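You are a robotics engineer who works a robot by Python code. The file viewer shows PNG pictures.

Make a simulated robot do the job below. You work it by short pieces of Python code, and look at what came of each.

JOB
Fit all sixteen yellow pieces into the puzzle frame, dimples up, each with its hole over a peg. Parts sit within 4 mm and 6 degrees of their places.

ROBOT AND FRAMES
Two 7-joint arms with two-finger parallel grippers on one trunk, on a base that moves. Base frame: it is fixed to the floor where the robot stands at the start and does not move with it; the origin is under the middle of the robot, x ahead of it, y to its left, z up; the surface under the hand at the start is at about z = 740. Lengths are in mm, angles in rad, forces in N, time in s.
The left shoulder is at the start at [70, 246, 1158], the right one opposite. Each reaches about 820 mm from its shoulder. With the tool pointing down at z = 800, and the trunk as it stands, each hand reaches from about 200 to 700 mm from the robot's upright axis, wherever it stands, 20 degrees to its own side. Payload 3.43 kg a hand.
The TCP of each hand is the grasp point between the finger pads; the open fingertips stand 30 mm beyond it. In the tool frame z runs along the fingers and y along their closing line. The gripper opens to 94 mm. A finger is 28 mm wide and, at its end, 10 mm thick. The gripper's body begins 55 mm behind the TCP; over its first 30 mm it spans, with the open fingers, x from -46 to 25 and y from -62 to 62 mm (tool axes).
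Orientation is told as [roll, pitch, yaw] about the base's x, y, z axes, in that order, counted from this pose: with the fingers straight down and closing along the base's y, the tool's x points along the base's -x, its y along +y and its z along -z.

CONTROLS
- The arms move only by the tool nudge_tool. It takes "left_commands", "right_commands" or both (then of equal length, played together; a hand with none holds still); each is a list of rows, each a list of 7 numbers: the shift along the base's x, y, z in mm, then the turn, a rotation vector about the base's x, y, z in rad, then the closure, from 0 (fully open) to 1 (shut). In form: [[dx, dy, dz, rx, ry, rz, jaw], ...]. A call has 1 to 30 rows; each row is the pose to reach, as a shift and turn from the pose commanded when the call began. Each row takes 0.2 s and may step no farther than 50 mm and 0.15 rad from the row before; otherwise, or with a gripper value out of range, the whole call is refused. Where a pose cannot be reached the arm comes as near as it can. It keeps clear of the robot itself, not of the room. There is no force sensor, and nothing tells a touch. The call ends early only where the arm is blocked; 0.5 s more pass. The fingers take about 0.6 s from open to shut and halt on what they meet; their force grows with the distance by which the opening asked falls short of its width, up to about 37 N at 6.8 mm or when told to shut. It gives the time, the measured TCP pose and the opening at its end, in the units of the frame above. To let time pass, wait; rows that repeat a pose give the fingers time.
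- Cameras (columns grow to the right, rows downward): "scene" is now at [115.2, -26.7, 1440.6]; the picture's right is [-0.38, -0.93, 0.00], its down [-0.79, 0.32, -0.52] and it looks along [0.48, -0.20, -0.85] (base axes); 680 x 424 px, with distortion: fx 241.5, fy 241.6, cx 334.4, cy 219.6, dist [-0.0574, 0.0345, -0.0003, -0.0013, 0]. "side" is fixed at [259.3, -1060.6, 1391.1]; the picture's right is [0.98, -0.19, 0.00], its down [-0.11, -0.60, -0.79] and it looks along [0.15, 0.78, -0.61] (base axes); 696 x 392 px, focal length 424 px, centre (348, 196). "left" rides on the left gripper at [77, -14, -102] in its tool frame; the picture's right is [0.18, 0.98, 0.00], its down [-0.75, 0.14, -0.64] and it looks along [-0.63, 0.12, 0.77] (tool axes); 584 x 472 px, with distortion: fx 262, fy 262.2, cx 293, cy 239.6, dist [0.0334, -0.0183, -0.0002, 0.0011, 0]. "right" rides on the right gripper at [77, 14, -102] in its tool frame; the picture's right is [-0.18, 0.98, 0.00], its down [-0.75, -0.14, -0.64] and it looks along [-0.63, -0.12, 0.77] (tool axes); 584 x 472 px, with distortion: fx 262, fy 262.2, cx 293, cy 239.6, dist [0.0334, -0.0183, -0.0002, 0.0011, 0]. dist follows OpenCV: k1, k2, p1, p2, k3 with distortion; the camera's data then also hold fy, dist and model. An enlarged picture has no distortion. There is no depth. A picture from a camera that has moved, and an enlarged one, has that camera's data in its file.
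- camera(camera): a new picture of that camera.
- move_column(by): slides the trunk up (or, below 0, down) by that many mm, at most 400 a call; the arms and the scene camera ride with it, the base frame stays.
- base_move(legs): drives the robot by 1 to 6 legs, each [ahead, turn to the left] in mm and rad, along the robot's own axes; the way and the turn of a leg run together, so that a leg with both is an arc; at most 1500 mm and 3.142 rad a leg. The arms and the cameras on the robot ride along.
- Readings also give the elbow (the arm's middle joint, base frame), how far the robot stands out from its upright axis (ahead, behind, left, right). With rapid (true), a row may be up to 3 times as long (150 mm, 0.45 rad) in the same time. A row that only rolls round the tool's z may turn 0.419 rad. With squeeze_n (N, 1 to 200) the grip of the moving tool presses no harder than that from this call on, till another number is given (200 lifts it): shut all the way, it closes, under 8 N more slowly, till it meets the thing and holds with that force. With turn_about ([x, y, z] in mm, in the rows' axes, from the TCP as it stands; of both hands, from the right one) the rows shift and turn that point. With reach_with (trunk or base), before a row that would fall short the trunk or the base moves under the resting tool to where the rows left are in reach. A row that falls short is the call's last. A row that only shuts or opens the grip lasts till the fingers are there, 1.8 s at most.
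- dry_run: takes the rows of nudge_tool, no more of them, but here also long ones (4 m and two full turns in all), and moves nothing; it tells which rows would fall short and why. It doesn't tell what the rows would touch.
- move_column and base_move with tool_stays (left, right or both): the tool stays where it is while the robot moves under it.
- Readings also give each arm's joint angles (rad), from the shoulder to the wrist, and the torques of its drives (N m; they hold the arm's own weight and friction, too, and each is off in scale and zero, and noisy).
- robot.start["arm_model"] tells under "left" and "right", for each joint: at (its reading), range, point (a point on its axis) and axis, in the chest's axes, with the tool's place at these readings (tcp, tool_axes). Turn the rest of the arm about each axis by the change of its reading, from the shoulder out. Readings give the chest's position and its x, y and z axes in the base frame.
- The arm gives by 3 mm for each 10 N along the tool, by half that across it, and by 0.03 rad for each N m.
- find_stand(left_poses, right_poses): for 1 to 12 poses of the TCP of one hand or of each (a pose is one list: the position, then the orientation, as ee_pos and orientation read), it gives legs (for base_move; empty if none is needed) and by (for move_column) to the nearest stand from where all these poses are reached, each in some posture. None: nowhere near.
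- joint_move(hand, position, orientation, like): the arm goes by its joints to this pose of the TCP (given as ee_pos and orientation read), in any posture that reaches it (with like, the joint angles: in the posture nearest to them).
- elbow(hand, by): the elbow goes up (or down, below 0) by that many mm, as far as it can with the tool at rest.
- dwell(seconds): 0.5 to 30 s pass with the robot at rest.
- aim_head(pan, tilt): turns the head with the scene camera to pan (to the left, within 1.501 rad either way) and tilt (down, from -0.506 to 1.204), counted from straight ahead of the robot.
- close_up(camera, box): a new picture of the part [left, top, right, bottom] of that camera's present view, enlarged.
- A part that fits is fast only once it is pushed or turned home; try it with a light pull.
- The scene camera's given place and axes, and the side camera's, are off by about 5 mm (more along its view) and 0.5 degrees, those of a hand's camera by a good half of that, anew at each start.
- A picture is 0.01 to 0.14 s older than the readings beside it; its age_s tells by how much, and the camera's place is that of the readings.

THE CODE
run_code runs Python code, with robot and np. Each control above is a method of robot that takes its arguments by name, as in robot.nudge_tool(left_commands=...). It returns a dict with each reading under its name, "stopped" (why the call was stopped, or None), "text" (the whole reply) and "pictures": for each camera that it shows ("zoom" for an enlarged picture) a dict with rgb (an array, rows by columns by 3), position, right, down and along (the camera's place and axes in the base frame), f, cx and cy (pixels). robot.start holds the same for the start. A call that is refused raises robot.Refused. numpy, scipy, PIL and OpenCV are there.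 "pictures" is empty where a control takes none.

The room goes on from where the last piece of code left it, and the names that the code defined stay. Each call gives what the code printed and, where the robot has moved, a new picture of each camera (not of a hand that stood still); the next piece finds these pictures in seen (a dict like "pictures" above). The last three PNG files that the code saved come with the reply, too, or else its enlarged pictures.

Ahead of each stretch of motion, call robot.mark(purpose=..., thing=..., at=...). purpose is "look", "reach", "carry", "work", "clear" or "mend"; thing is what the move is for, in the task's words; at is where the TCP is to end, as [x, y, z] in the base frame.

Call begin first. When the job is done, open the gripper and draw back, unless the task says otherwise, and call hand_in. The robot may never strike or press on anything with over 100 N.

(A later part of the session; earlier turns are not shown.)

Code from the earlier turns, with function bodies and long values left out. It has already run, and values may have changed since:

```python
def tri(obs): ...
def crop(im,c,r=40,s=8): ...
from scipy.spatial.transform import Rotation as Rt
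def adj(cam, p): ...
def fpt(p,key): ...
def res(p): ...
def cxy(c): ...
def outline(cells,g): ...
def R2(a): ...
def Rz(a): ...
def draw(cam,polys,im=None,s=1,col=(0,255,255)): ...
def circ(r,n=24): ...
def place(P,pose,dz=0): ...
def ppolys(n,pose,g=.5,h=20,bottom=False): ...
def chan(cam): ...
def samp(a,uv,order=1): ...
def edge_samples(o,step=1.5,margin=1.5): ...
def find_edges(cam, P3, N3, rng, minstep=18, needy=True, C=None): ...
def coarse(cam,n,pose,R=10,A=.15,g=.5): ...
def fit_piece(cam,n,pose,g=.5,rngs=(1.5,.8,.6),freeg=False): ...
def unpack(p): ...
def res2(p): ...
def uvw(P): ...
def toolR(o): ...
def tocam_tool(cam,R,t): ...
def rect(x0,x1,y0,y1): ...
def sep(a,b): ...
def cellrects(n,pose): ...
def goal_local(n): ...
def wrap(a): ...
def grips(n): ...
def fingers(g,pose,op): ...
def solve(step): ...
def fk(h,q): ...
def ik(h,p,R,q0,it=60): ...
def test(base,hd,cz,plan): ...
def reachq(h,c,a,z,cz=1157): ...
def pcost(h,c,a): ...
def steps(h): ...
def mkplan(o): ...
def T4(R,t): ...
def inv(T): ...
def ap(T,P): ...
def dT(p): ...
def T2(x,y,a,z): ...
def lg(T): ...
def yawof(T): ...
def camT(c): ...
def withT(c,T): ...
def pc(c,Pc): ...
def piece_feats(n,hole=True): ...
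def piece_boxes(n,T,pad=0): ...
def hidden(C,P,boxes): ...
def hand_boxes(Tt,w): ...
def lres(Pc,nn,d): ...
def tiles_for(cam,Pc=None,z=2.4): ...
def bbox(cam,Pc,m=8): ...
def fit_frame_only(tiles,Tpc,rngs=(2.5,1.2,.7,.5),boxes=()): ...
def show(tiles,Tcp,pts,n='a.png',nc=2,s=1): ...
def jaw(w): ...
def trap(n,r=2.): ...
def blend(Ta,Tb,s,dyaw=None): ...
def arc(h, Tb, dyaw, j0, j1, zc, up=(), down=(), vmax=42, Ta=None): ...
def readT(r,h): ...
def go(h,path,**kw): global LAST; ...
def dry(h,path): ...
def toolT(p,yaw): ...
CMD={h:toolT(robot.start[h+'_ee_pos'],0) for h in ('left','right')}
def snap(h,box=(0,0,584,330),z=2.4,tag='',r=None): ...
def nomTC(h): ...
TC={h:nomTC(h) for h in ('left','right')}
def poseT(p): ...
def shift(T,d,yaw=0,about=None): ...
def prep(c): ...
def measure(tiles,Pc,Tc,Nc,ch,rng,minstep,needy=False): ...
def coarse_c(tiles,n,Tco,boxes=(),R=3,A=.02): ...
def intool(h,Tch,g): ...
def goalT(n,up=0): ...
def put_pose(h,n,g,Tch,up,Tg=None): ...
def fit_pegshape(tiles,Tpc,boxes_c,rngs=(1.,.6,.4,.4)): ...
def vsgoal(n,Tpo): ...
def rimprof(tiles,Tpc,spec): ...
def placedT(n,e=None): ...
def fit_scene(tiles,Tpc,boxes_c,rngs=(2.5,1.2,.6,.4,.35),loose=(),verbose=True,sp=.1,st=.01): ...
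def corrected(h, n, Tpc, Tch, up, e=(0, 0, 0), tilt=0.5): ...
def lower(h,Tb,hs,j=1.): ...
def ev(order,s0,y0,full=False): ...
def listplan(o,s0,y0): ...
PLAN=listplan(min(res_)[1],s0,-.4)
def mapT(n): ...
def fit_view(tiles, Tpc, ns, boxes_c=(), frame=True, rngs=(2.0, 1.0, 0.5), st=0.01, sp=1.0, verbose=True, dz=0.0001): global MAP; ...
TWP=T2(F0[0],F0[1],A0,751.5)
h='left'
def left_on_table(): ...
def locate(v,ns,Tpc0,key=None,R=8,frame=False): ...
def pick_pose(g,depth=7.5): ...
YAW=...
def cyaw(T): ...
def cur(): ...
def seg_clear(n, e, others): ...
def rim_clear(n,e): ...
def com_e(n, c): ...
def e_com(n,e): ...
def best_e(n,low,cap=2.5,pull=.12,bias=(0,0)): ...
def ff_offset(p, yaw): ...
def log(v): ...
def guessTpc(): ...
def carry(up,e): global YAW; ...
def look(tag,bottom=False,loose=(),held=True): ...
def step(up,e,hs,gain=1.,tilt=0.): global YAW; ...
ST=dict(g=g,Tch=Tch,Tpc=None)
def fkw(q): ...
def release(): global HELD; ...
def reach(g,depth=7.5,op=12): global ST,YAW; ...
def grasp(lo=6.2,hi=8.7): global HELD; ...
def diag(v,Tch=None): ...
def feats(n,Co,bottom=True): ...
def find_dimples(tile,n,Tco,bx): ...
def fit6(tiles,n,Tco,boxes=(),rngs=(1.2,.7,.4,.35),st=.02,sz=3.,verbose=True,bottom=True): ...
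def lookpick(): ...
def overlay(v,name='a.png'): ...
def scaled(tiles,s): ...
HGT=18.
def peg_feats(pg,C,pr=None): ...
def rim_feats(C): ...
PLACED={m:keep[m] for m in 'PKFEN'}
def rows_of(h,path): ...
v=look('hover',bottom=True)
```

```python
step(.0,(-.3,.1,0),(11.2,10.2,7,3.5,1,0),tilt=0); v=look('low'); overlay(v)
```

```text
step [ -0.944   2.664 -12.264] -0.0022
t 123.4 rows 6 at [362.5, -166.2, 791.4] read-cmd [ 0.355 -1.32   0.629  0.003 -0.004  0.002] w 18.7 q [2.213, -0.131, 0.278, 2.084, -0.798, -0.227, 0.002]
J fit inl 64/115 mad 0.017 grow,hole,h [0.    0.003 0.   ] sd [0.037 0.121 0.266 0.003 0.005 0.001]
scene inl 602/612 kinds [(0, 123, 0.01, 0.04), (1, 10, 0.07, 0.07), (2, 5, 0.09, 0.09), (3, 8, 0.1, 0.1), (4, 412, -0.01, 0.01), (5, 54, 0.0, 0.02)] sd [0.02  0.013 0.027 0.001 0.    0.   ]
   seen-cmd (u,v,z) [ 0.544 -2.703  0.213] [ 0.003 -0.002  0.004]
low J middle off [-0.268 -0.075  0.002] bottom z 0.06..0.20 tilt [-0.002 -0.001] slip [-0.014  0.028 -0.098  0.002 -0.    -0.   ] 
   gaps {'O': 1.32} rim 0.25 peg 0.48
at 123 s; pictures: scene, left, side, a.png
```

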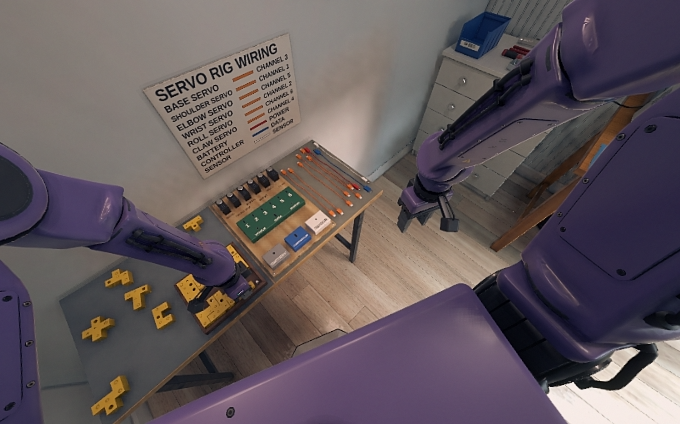

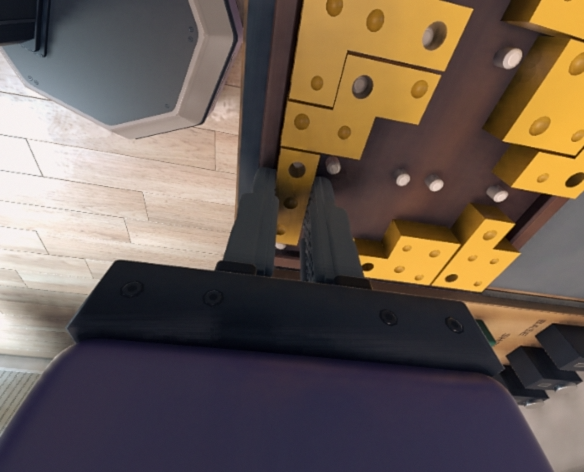

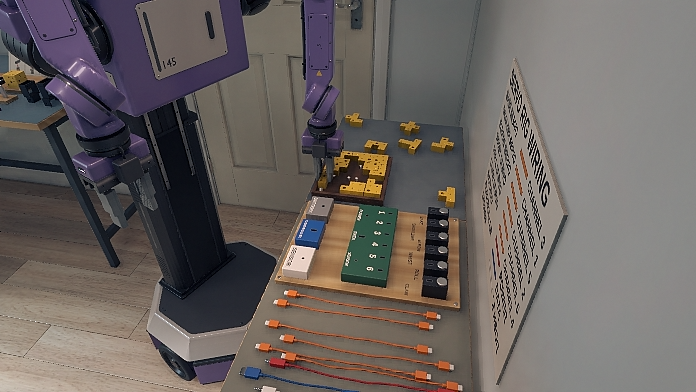

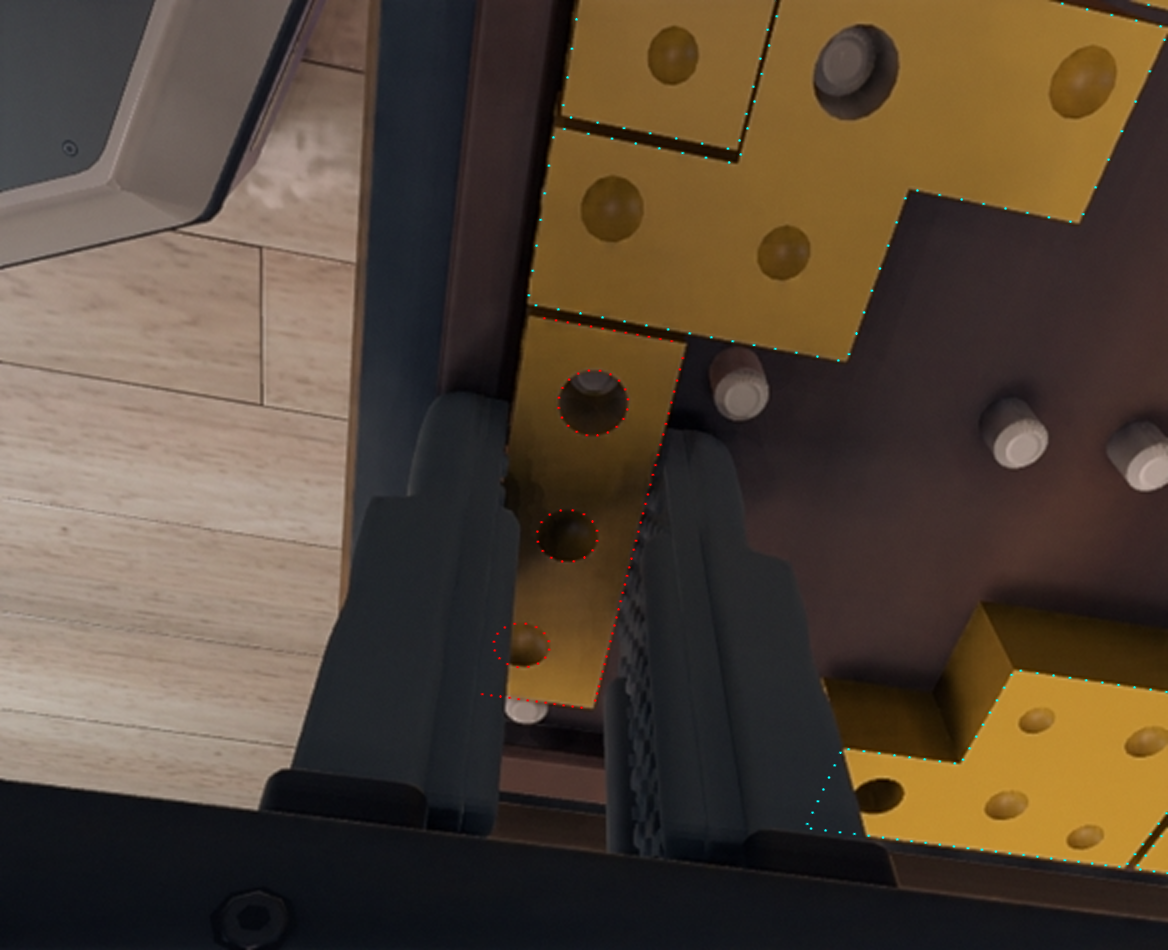

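```python
if release():
    reach(PLAN[9],depth=7.8); ok=grasp(); print(ok)
    if ok:
        e=best_e('L',False); print('entry',e_com('L',e),seg_clear('L',e,PLACED),'low target',e_com('L',best_e('L',True)))
        carry(21,e); v=look('hover',bottom=True); overlay(v)
```

```text
t 123.9 rows 1 at [362.8, -165.8, 791.2] read-cmd [ 0.655 -0.92   0.429  0.003 -0.004  0.002] w 25.4 q [2.213, -0.131, 0.276, 2.086, -0.799, -0.225, 0.002]
J fit inl 92/115 mad 0.014 grow,hole,h [0.    0.009 0.   ] sd [0.037 0.126 0.274 0.003 0.005 0.001]
scene inl 604/612 kinds [(0, 122, 0.0, 0.04), (1, 10, 0.05, 0.05), (2, 5, 0.09, 0.09), (3, 8, 0.08, 0.08), (4, 413, -0.02, 0.02), (5, 54, 0.0, 0.02)] sd [0.019 0.013 0.026 0.001 0.    0.   ]
   seen-cmd (u,v,z) [ 0.667 -2.182  0.008] [ 0.002 -0.002  0.004]
free J middle off [-0.069  0.199  0.003] bottom z 0.12..0.26 tilt [ 0.001 -0.004] slip [-0.037  0.268  0.346 -0.004  0.004  0.   ] 
   gaps {'O': 1.03} rim 0.44 peg 0.57
placed J [-0.081  0.103  0.003] 66
t 126.9 rows 13 at [534.0, -16.8, 780.0] read-cmd [-0.259  0.298  0.321 -0.001 -0.001 -0.004] w 70.7 q [2.236, 0.586, -0.058, 1.993, -1.042, -0.384, -0.627]
L fit inl 217/218 mad 0.006 grow,hole,h [ 0.017  0.003 -0.102] sd [0.011 0.024 0.042 0.001 0.001 0.   ]
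grip centre in tool [ 0.387  0.559 22.74 ] yaw,tilts [ 0.003 -0.    -0.001]
   seen-cmd (u,v,z) [-0.117 -1.718  0.56 ] [ 0.    -0.001 -0.003]
   dimples 4 of 4
t 128.1 rows 1 at [534.5, -17.1, 779.4] read-cmd [ 0.241 -0.002 -0.279 -0.002 -0.003 -0.002] w 58.6 q [2.234, 0.583, -0.058, 1.993, -1.044, -0.38, -0.625]
L fit inl 222/269 mad 0.009 grow,hole,h [ 0.02   0.015 -0.09 ] sd [0.012 0.034 0.062 0.001 0.001 0.001]
grip centre in tool [ 0.368  0.026 22.502] yaw,tilts [ 0.003 -0.001 -0.001]
True
entry [ 0.814  0.021 -0.002] {'P': 0.8708536255246433, 'N': 0.8523724021605926, 'H': 0.8089273103064392} low target [ 0.376 -0.016 -0.   ]
t 131.1 rows 12 at [478.3, -198.7, 813.7] read-cmd [-0.372  0.984  1.031  0.003 -0.002 -0.003] w 58.6 q [2.121, 0.225, 0.316, 1.773, -0.679, -0.623, -0.278]
L fit inl 212/269 mad 0.015 grow,hole,h [0.004 0.01  0.075] sd [0.012 0.037 0.067 0.001 0.001 0.001]
scene inl 716/731 kinds [(0, 92, 0.04, 0.06), (1, 42, -0.12, 0.12), (4, 503, -0.01, 0.02), (5, 94, -0.02, 0.02)] sd [0.013 0.014 0.026 0.001 0.    0.   ]
   seen-cmd (u,v,z) [ 0.114 -2.113  0.048] [ 0.004 -0.001 -0.002]
hover L middle off [ 0.418 -0.371 -0.005] bottom z 20.94..21.11 tilt [0.003 0.001] slip [-0.004  0.051  0.017  0.     0.001 -0.   ] 
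   gaps {'P': 0.51, 'N': 0.39, 'H': 1.2} rim 0.07 peg 0.21
at 131 s; pictures: scene, left, side, b.png, a.png
```

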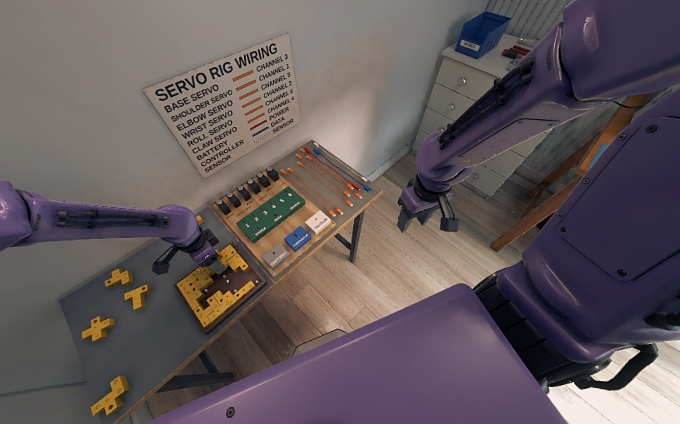

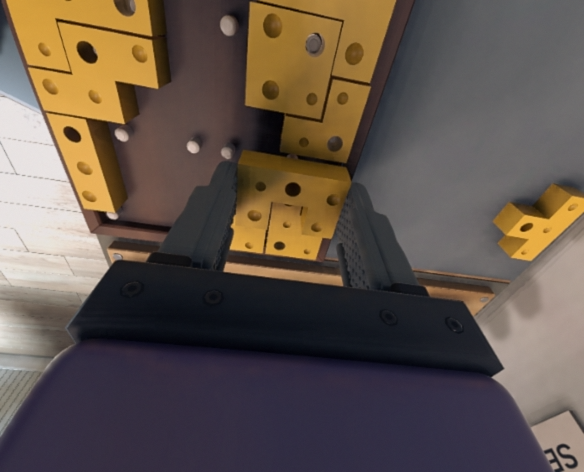

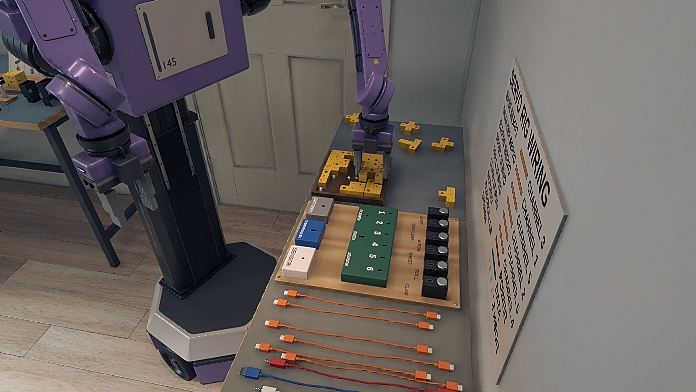

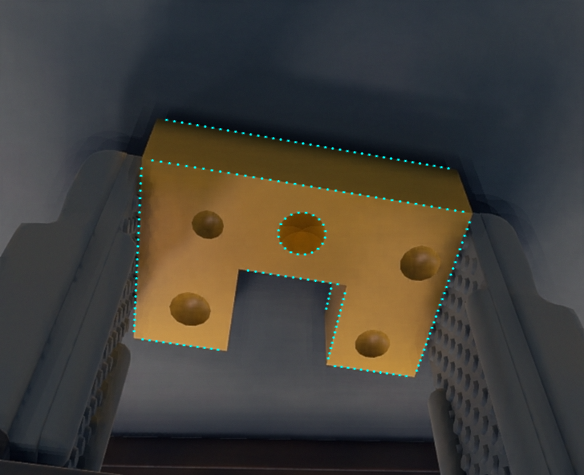

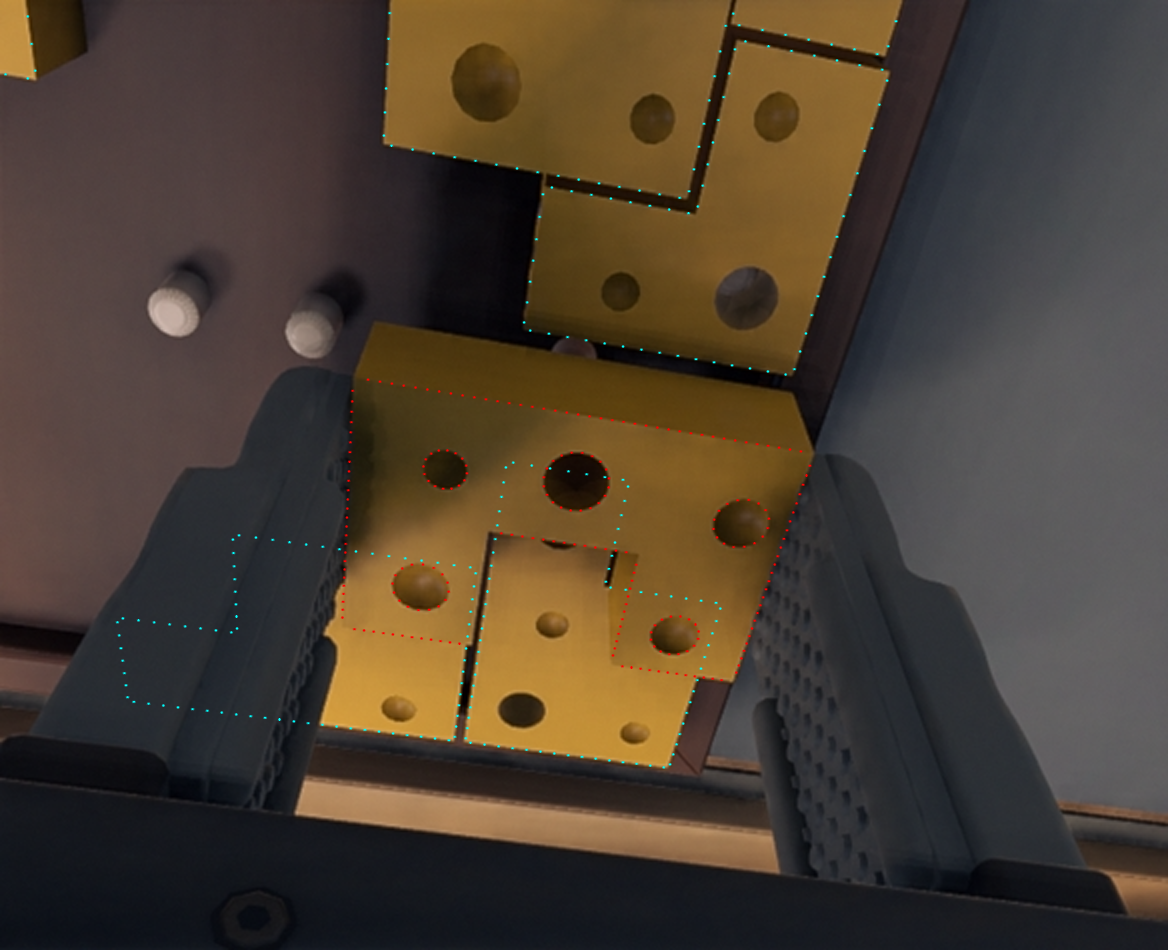

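```python
step(15.5,com_e('L',(.4,-.08,-.004)),(4,2,0,0)); v=look('dip')
gaps=seg_clear('L',ST['e'],PLACED)
if ST['z'].max()<16.8 and np.ptp(ST['z'])<.9:
    step(.1,com_e('L',(.25,.0,ST['e'][2])),(12,9.5,6.5,3.5,1,0),gain=.7); v=look('low')
overlay(v)
```

```text
step [-0.019  0.295 -5.532] 0.0012
t 132.2 rows 4 at [478.0, -199.1, 806.2] read-cmd [-0.764  0.303 -0.937  0.003 -0.002 -0.004] w 58.6 q [2.103, 0.218, 0.312, 1.765, -0.684, -0.611, -0.279]
L fit inl 170/225 mad 0.016 grow,hole,h [0.008 0.01  0.   ] sd [0.013 0.04  0.073 0.001 0.001 0.001]
scene inl 681/693 kinds [(0, 76, 0.05, 0.06), (1, 31, -0.12, 0.12), (4, 493, -0.01, 0.01), (5, 93, -0.01, 0.02)] sd [0.014 0.014 0.025 0.001 0.    0.   ]
   seen-cmd (u,v,z) [ 0.017 -2.142 -0.55 ] [ 0.003 -0.001 -0.004]
dip L middle off [ 0.305 -0.121 -0.005] bottom z 14.84..14.97 tilt [0.003 0.   ] slip [-0.002  0.003  0.012  0.    -0.001  0.   ] 
   gaps {'P': 0.76, 'N': 0.29, 'H': 0.99} rim 0.18 peg 0.43
   step [ -0.039   0.087 -14.809] 0.0
t 133.7 rows 6 at [478.5, -199.6, 793.3] read-cmd [-0.26  -0.292  0.972  0.003 -0.002 -0.004] w 58.6 q [2.063, 0.206, 0.307, 1.738, -0.696, -0.585, -0.283]
L fit inl 177/225 mad 0.027 grow,hole,h [0.001 0.009 0.   ] sd [0.014 0.042 0.076 0.001 0.001 0.001]
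scene inl 639/651 kinds [(0, 72, 0.04, 0.06), (1, 19, -0.1, 0.1), (4, 469, -0.01, 0.01), (5, 91, -0.01, 0.02)] sd [0.015 0.014 0.024 0.001 0.    0.   ]
   seen-cmd (u,v,z) [ 0.471 -2.128  0.11 ] [ 0.003 -0.    -0.003]
low L middle off [ 0.665  0.131 -0.005] bottom z 0.56..1.05 tilt [0.008 0.003] slip [-0.01   0.093  0.095  0.005  0.002 -0.   ] 
   gaps {'P': 1.01, 'N': 0.65, 'H': 0.73} rim -0.17 peg 0.08
at 134 s; pictures: scene, left, side, a.png
```

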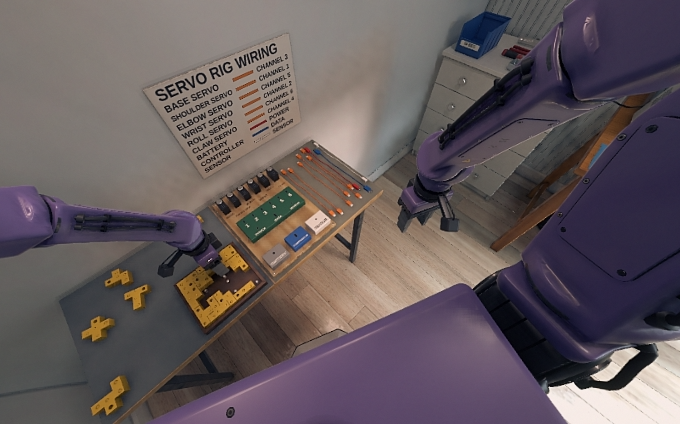

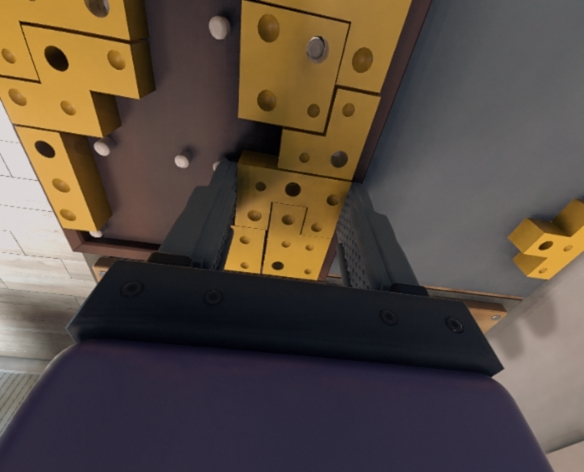

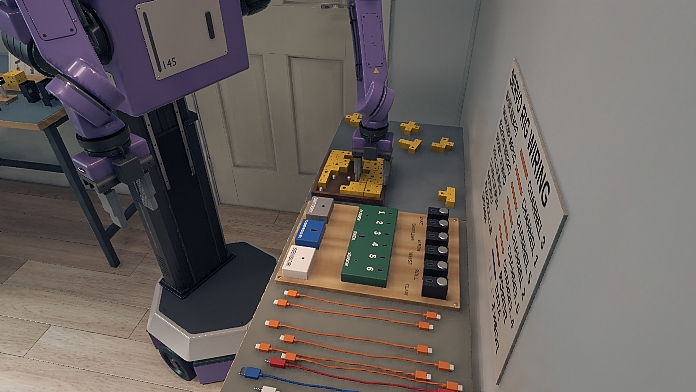

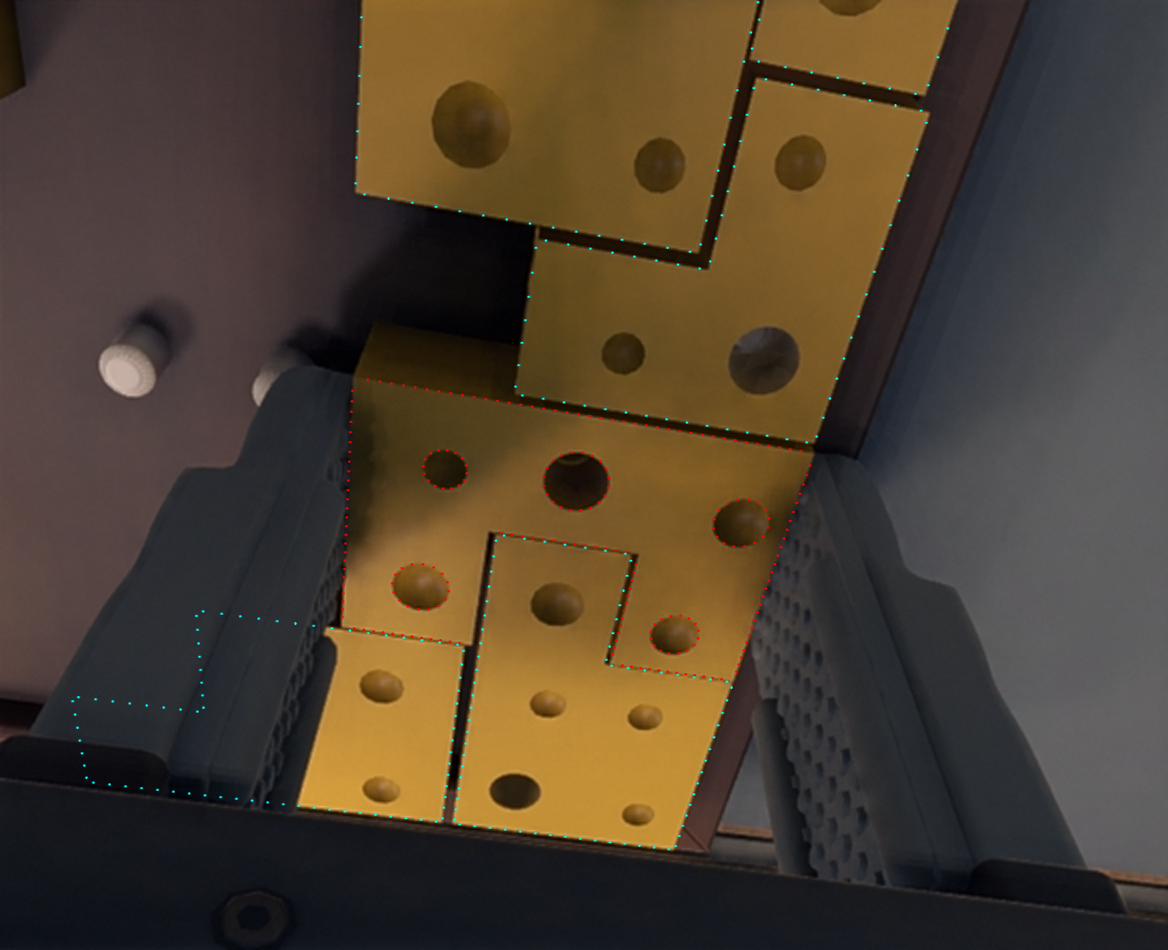

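```python
if release():
    reach(PLAN[10],depth=7.8); ok=grasp(); print(ok)
    if ok:
        e=best_e('C',False,bias=(-1.2,0)); print('entry',e_com('C',e),seg_clear('C',e,PLACED),'low target',e_com('C',best_e('C',True)))
        carry(21,e); v=look('hover',bottom=True); overlay(v)
```

```text
t 134.5 rows 1 at [478.7, -199.8, 793.1] read-cmd [-0.06  -0.492  0.772  0.003 -0.002 -0.004] w 65.5 q [2.063, 0.206, 0.307, 1.737, -0.696, -0.586, -0.283]
L fit inl 224/225 mad 0.009 grow,hole,h [0.031 0.014 0.   ] sd [0.01  0.025 0.042 0.001 0.001 0.   ]
scene inl 636/647 kinds [(0, 70, 0.04, 0.05), (1, 19, -0.1, 0.1), (4, 468, -0.01, 0.01), (5, 90, -0.01, 0.02)] sd [0.015 0.014 0.024 0.001 0.    0.   ]
   seen-cmd (u,v,z) [ 0.658 -2.266 -0.114] [ 0.003  0.    -0.003]
free L middle off [ 0.654 -0.108 -0.003] bottom z -0.23..-0.11 tilt [-0.002  0.001] slip [-0.224  0.005 -0.843 -0.009 -0.003  0.002] 
   gaps {'P': 0.75, 'N': 0.68, 'H': 0.98} rim -0.13 peg 0.11
placed L [ 0.645  0.017 -0.003] 161
t 140.3 rows 27 at [663.0, 68.3, 777.8] read-cmd [ 1.349  0.424 -1.736  0.     0.    -0.003] w 70.6 q [2.094, 0.504, -0.367, 1.585, 0.328, -0.522, 1.11]
C fit inl 157/182 mad 0.009 grow,hole,h [ 0.028  0.012 -0.013] sd [0.009 0.054 0.085 0.001 0.001 0.001]
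grip centre in tool [ 0.548 -0.551 22.01 ] yaw,tilts [ 0.    -0.     0.001]
   seen-cmd (u,v,z) [-0.221 -0.121 -0.027] [-0.    -0.001 -0.001]
   dimples 3 of 4
t 141.1 rows 1 at [663.0, 68.2, 777.6] read-cmd [ 1.349  0.324 -1.936 -0.002  0.001 -0.001] w 57.7 q [2.094, 0.504, -0.367, 1.583, 0.33, -0.522, 1.11]
C fit inl 181/230 mad 0.011 grow,hole,h [0.043 0.027 0.015] sd [0.014 0.051 0.079 0.002 0.001 0.001]
grip centre in tool [ 0.608  0.02  21.74 ] yaw,tilts [ 0.002 -0.002  0.003]
True
entry [-0.976  0.145  0.004] {'K': 1.1732199789122877, 'O': 1.4324385962736523, 'H': 2.5590465409424015, 'L': 1.0821757290545146} low target [-0.099  0.046  0.005]
t 144.9 rows 17 at [443.3, -155.8, 812.5] read-cmd [-0.896 -0.147  0.645  0.006 -0.002  0.001] w 57.7 q [2.255, -0.072, 0.099, 1.99, -0.061, -0.312, 0.731]
C fit inl 178/230 mad 0.014 grow,hole,h [ 0.014  0.018 -0.018] sd [0.012 0.046 0.071 0.002 0.001 0.001]
scene inl 842/851 kinds [(0, 66, -0.02, 0.04), (1, 72, -0.07, 0.07), (2, 12, 0.07, 0.07), (3, 10, -0.16, 0.16), (4, 591, -0.01, 0.02), (5, 100, -0.03, 0.03)] sd [0.014 0.013 0.022 0.    0.    0.   ]
   moved {'P': array([-0.141,  0.   , -0.002]), 'E': array([ 0.131, -0.112, -0.   ]), 'I': array([ 0.183, -0.055, -0.001])} {'P': 105, 'K': 0, 'F': 0, 'E': 67, 'N': 0, 'I': 147, 'A': 173, 'O': 119, 'H': 0, 'J': 76, 'L': 4}
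   seen-cmd (u,v,z) [ 0.855 -1.67  -0.527] [ 0.006 -0.    -0.   ]
hover C middle off [-0.915 -0.013  0.003] bottom z 20.33..20.83 tilt [0.008 0.002] slip [ 0.01  -0.132  0.197 -0.003 -0.001 -0.   ] 
   gaps {'K': 1.34, 'O': 1.54, 'H': 2.5, 'L': 0.92} rim 41.47 peg -0.05
at 145 s; pictures: scene, left, side, b.png, a.png
```

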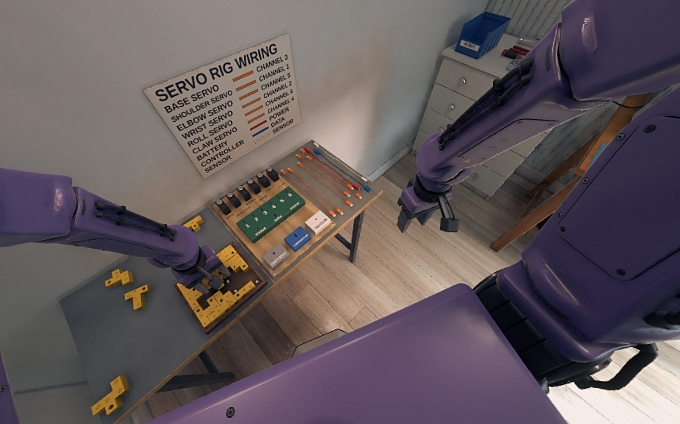

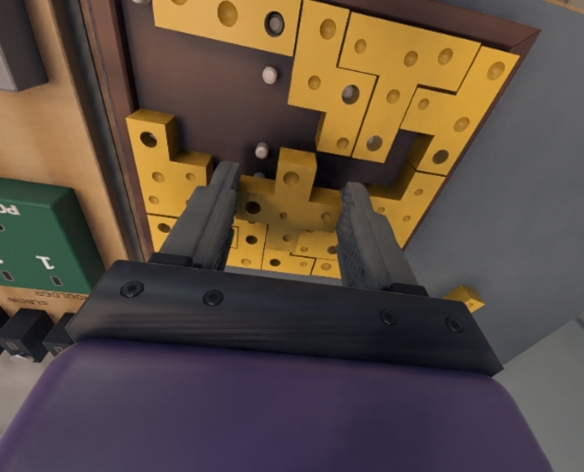

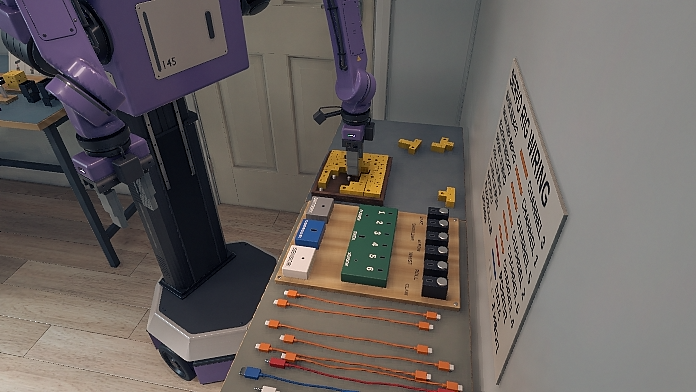

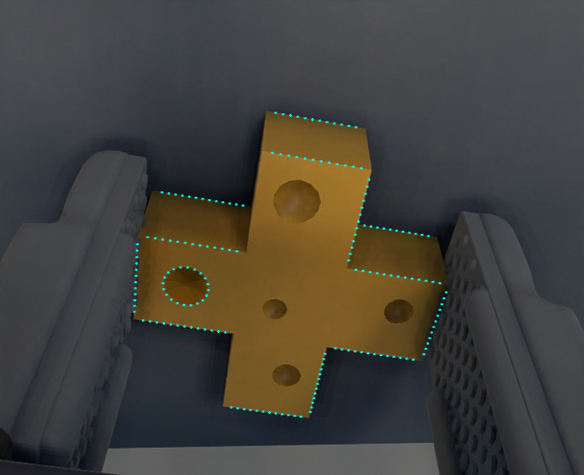

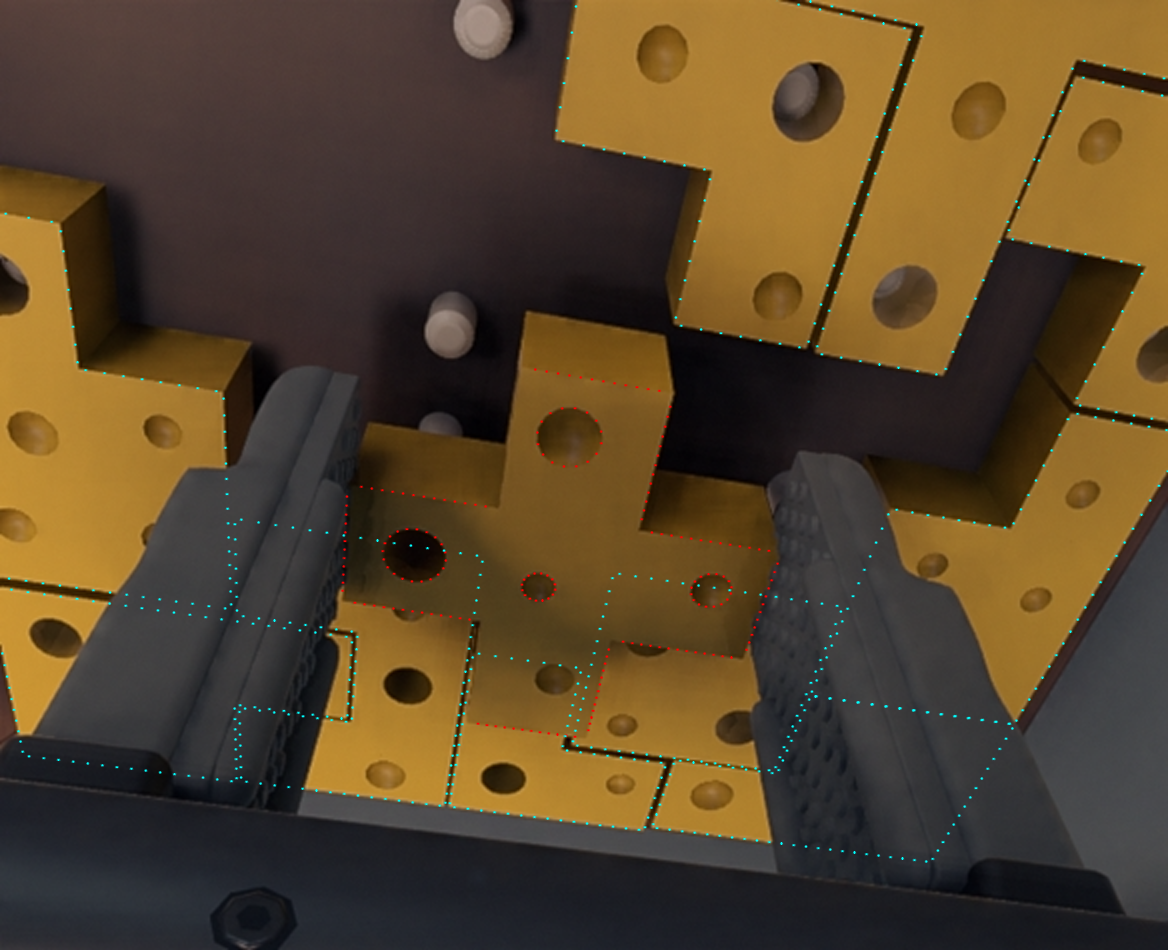

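```python
def step2(up,e_in,e_fin,hs_in,hs_fin,tilt=0.):
    global YAW
    g,n=cur(); Ta=corrected(h,n,ST['Tpc'],ST['Tch'],up,e_in,tilt); Tb=corrected(h,n,ST['Tpc'],ST['Tch'],up,e_fin,tilt)
    print('   step',TWP[:3,:3].T@(Ta[:3,3]-CMD[h][:3,3]),TWP[:3,:3].T@(Tb[:3,3]-CMD[h][:3,3]),round(wrap(cyaw(Tb)-cyaw(CMD[h])),4)); YAW+=wrap(cyaw(Tb)-cyaw(CMD[h]))
    go(h,lower(h,Ta,hs_in)+lower(h,Tb,hs_fin))
e=ST['e']; step2(.4,com_e('C',e_com('C',e)+[0,.05,0]),com_e('C',(.15,.0,e[2])),(18.3,16,13.5),(11,9.5,6.5,3.3,1,0)); v=look('low'); overlay(v)
```

```text
step [ -0.002   0.06  -20.179] [  1.063   0.023 -20.179] -0.0
t 147.0 rows 9 at [445.1, -155.9, 791.4] read-cmd [-0.093  0.124 -0.275  0.006 -0.002  0.001] w 57.7 q [2.185, -0.08, 0.089, 1.948, -0.068, -0.278, 0.721]
C fit inl 145/194 mad 0.022 grow,hole,h [0.011 0.024 0.   ] sd [0.013 0.053 0.081 0.002 0.001 0.001]
scene inl 761/765 kinds [(0, 50, -0.01, 0.04), (1, 40, -0.09, 0.09), (2, 11, 0.12, 0.12), (3, 10, -0.09, 0.09), (4, 554, -0.01, 0.02), (5, 100, -0.01, 0.03)] sd [0.016 0.015 0.027 0.    0.001 0.   ]
   seen-cmd (u,v,z) [ 1.377 -1.89  -0.67 ] [ 0.006 -0.    -0.   ]
low C middle off [ 0.639 -0.237  0.003] bottom z 0.08..0.45 tilt [0.005 0.002] slip [-0.003 -0.03   0.058 -0.001 -0.003 -0.   ] 
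   gaps {'K': 0.47, 'O': 2.79, 'H': 0.95, 'L': 0.68} rim 39.92 peg 0.07
at 147 s; pictures: scene, left, side, a.png
```

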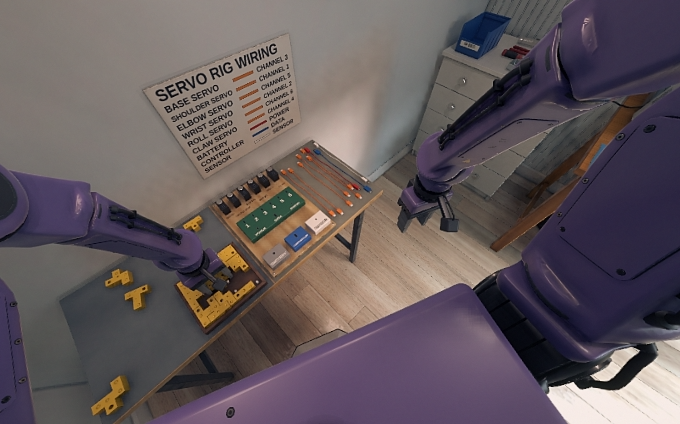

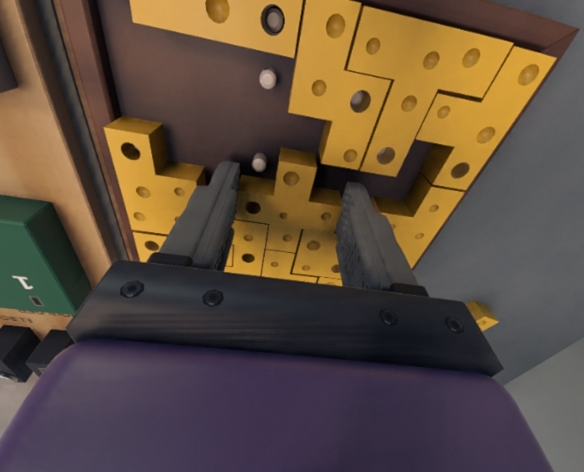

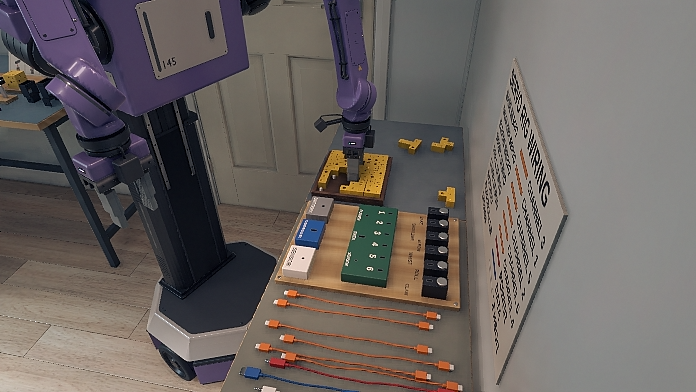

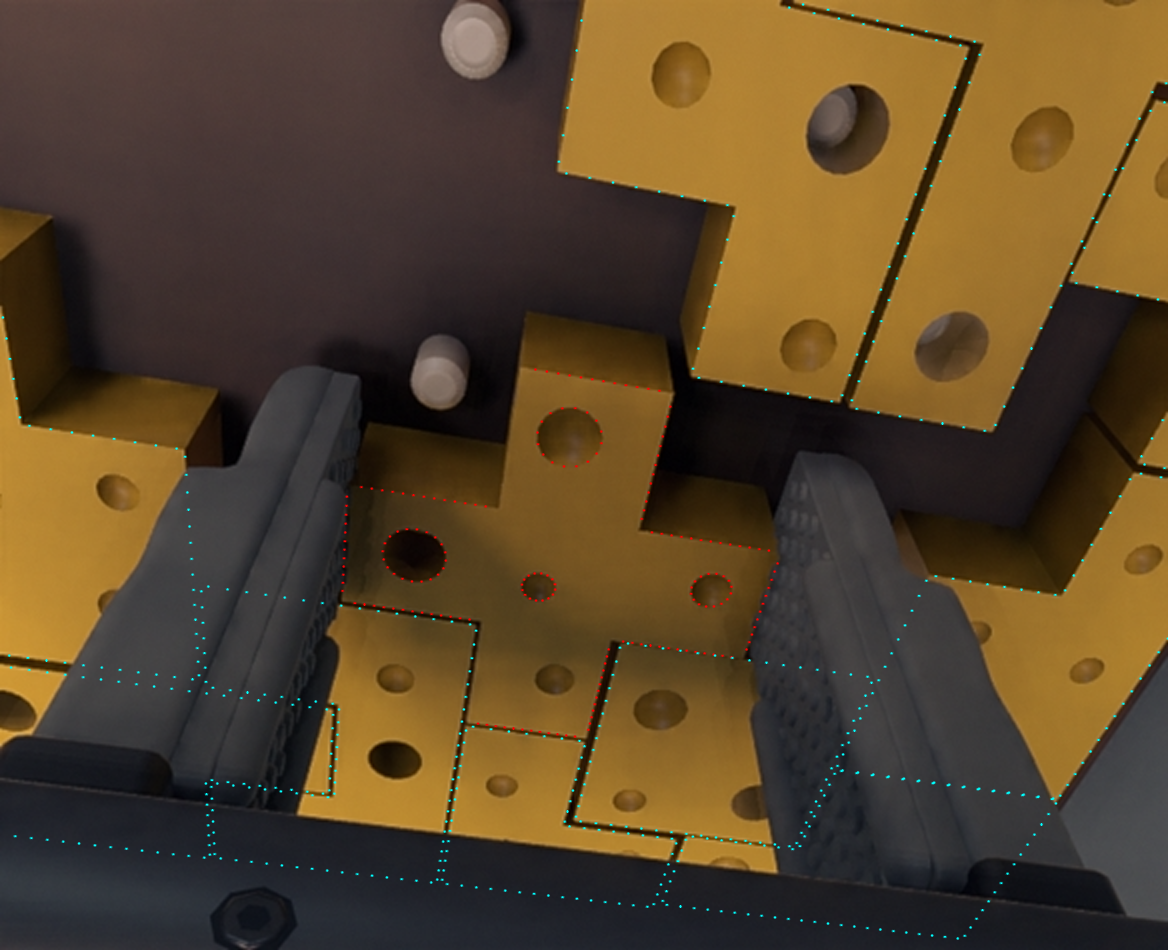

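```python
if release():
    reach(PLAN[11],depth=6.3); ok=grasp(5.4,7.2); print(ok)
    if ok:
        e=best_e('B',False,bias=(-.8,0)); print('entry',e_com('B',e),seg_clear('B',e,PLACED),'low target',e_com('B',best_e('B',True)))
        carry(21,e); v=look('hover',bottom=True); overlay(v)
```

```text
t 147.7 rows 1 at [445.8, -155.0, 790.9] read-cmd [ 0.607  1.024 -0.775  0.006 -0.002  0.001] w 65.9 q [2.187, -0.079, 0.089, 1.951, -0.07, -0.276, 0.721]
C fit inl 170/194 mad 0.009 grow,hole,h [0.027 0.018 0.   ] sd [0.008 0.04  0.061 0.001 0.001 0.001]
scene inl 761/765 kinds [(0, 54, -0.0, 0.04), (1, 43, -0.07, 0.07), (2, 11, 0.09, 0.09), (3, 10, -0.09, 0.09), (4, 547, -0.01, 0.02), (5, 100, -0.01, 0.03)] sd [0.014 0.014 0.026 0.    0.001 0.   ]
   seen-cmd (u,v,z) [ 0.858 -1.234 -0.848] [ 0.005 -0.001 -0.001]
free C middle off [0.258 0.329 0.002] bottom z -0.16..-0.13 tilt [-0. -0.] slip [ 0.013  0.102 -0.119  0.002 -0.006  0.   ] 
   gaps {'K': 0.83, 'O': 2.16, 'H': 1.34, 'L': 1.25} rim 40.30 peg 0.36
placed C [0.151 0.329 0.002] 116
t 151.1 rows 15 at [732.8, -41.7, 779.9] read-cmd [ 1.929  1.348 -1.11   0.001  0.002 -0.001] w 70.8 q [1.84, 0.579, 0.098, 1.066, -0.117, -0.895, 0.162]
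B fit inl 169/185 mad 0.009 grow,hole,h [ 0.02   0.014 -0.073] sd [0.044 0.012 0.07  0.001 0.002 0.001]
grip centre in tool [ 0.524 -0.235 23.392] yaw,tilts [-0.001 -0.002  0.002]
   seen-cmd (u,v,z) [ 1.143 -0.664 -0.12 ] [-0.002  0.003  0.   ]
   dimples 4 of 4
t 151.8 rows 1 at [732.6, -41.3, 779.7] read-cmd [ 1.729  1.748 -1.31  -0.001  0.003 -0.001] w 58.3 q [1.84, 0.581, 0.099, 1.068, -0.119, -0.894, 0.159]
B fit inl 200/249 mad 0.014 grow,hole,h [ 0.025  0.029 -0.026] sd [0.034 0.008 0.055 0.001 0.001 0.001]
grip centre in tool [ 0.714  0.138 23.152] yaw,tilts [ 0.001 -0.003  0.005]
True
entry [-0.821  0.106  0.002] {'P': 1.1589954528195898, 'L': 2.3913358912897396, 'C': 1.1746685507074428} low target [-0.357  0.023 -0.007]
t 155.5 rows 16 at [417.1, -187.4, 814.3] read-cmd [-0.433  0.775  0.936  0.003 -0.003  0.001] w 58.4 q [2.257, -0.161, 0.168, 1.951, -0.023, -0.344, 0.824]
B fit inl 196/249 mad 0.017 grow,hole,h [-0.007  0.013  0.079] sd [0.032 0.008 0.051 0.001 0.001 0.001]
scene inl 687/705 kinds [(0, 59, 0.02, 0.05), (1, 23, -0.19, 0.21), (4, 541, -0.01, 0.02), (5, 82, -0.03, 0.03)] sd [0.019 0.019 0.033 0.    0.001 0.   ]
   moved {'E': array([-0.12 , -0.047, -0.001])} {'P': 12, 'K': 0, 'F': 0, 'E': 82, 'N': 0, 'I': 135, 'A': 134, 'O': 136, 'H': 0, 'J': 83, 'L': 15, 'C': 26}
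   seen-cmd (u,v,z) [ 1.049 -1.444  0.196] [ 0.002 -0.001  0.001]
hover B middle off [-0.465  0.135  0.001] bottom z 21.00..21.41 tilt [ 0.005 -0.002] slip [-0.044 -0.019 -0.019 -0.002  0.002 -0.001] 
   gaps {'P': 0.86, 'L': 2.04, 'C': 1.14} rim 20.67 peg 0.28
at 156 s; pictures: scene, left, side, b.png, a.png
```

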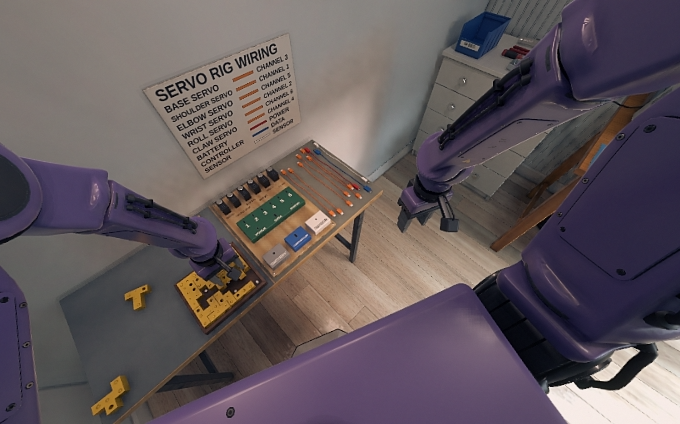

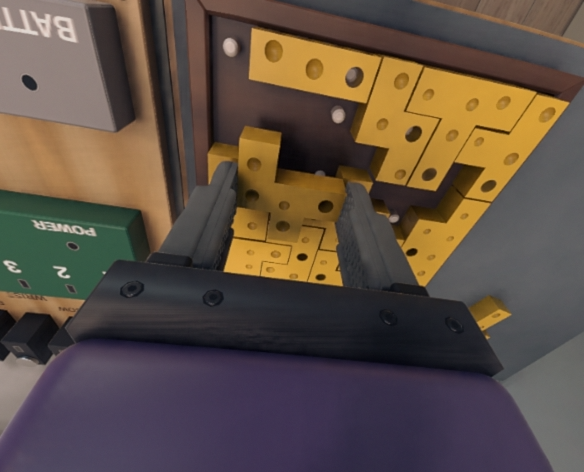

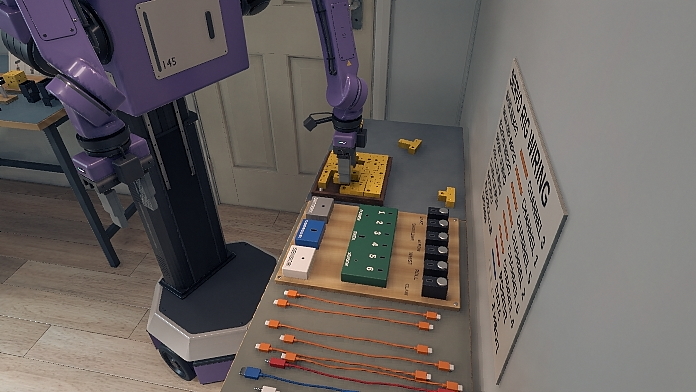

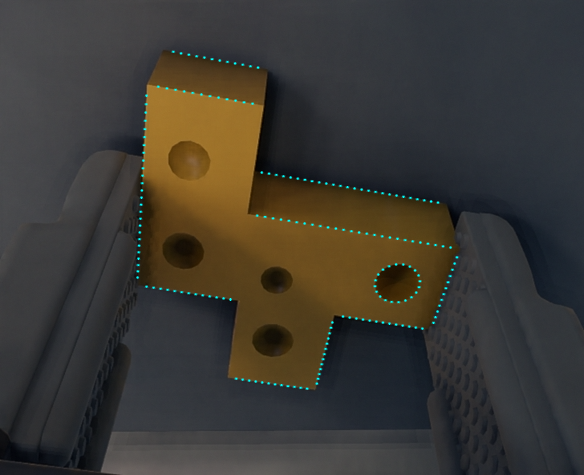

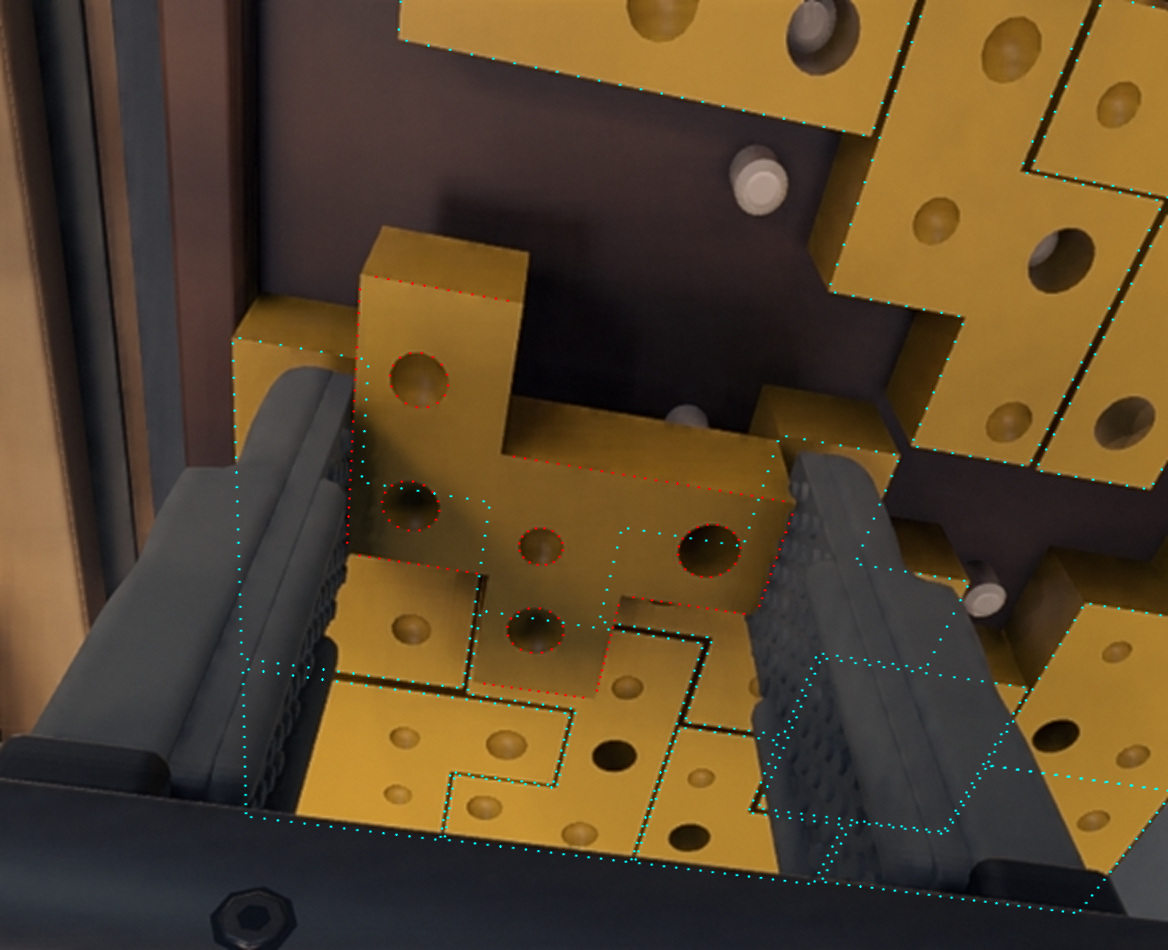

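```python
def tipclear():
    Tt=ST['Tpc']@inv(TC[h]); w=cur()[0]['w']/2
    return ap(Tt,np.array([[x,s*y,30.] for x in (-14,14) for s in (1,-1) for y in (w,w+13)]))[:,2].min()-HGT
e=ST['e']; up=ST['z'].mean()-tipclear()+1.1; print(up)
step2(up,com_e('B',e_com('B',e)+[-.1,0,0]),com_e('B',(-.2,.1,e[2])),(10.8,8.5,6),(3.5,1.5,0)); v=look('low'); overlay(v); print('tips over tops',tipclear())
```

```text
8.077430390390477
   step [ -0.097   0.006 -13.129] [  0.268  -0.029 -13.129] -0.0
t 157.0 rows 6 at [418.6, -187.5, 801.5] read-cmd [ 0.829  0.801  1.265  0.003 -0.003  0.001] w 58.4 q [2.215, -0.168, 0.157, 1.93, -0.03, -0.319, 0.815]
B fit inl 164/211 mad 0.013 grow,hole,h [0.004 0.011 0.   ] sd [0.032 0.008 0.054 0.002 0.001 0.001]
scene inl 636/653 kinds [(0, 49, 0.02, 0.04), (1, 20, -0.2, 0.21), (4, 487, -0.01, 0.01), (5, 97, -0.02, 0.03)] sd [0.02  0.021 0.035 0.    0.001 0.   ]
   seen-cmd (u,v,z) [ 0.793 -0.646  0.214] [ 0.003 -0.001  0.   ]
low B middle off [-0.443  0.922  0.001] bottom z 7.86..8.31 tilt [ 0.006 -0.003] slip [ 0.005  0.001 -0.003 -0.    -0.     0.   ] 
   gaps {'P': 0.84, 'L': 2.02, 'C': 0.35} rim 21.47 peg -0.24
tips over tops 1.1114680161973993
at 157 s; pictures: scene, left, side, a.png
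```

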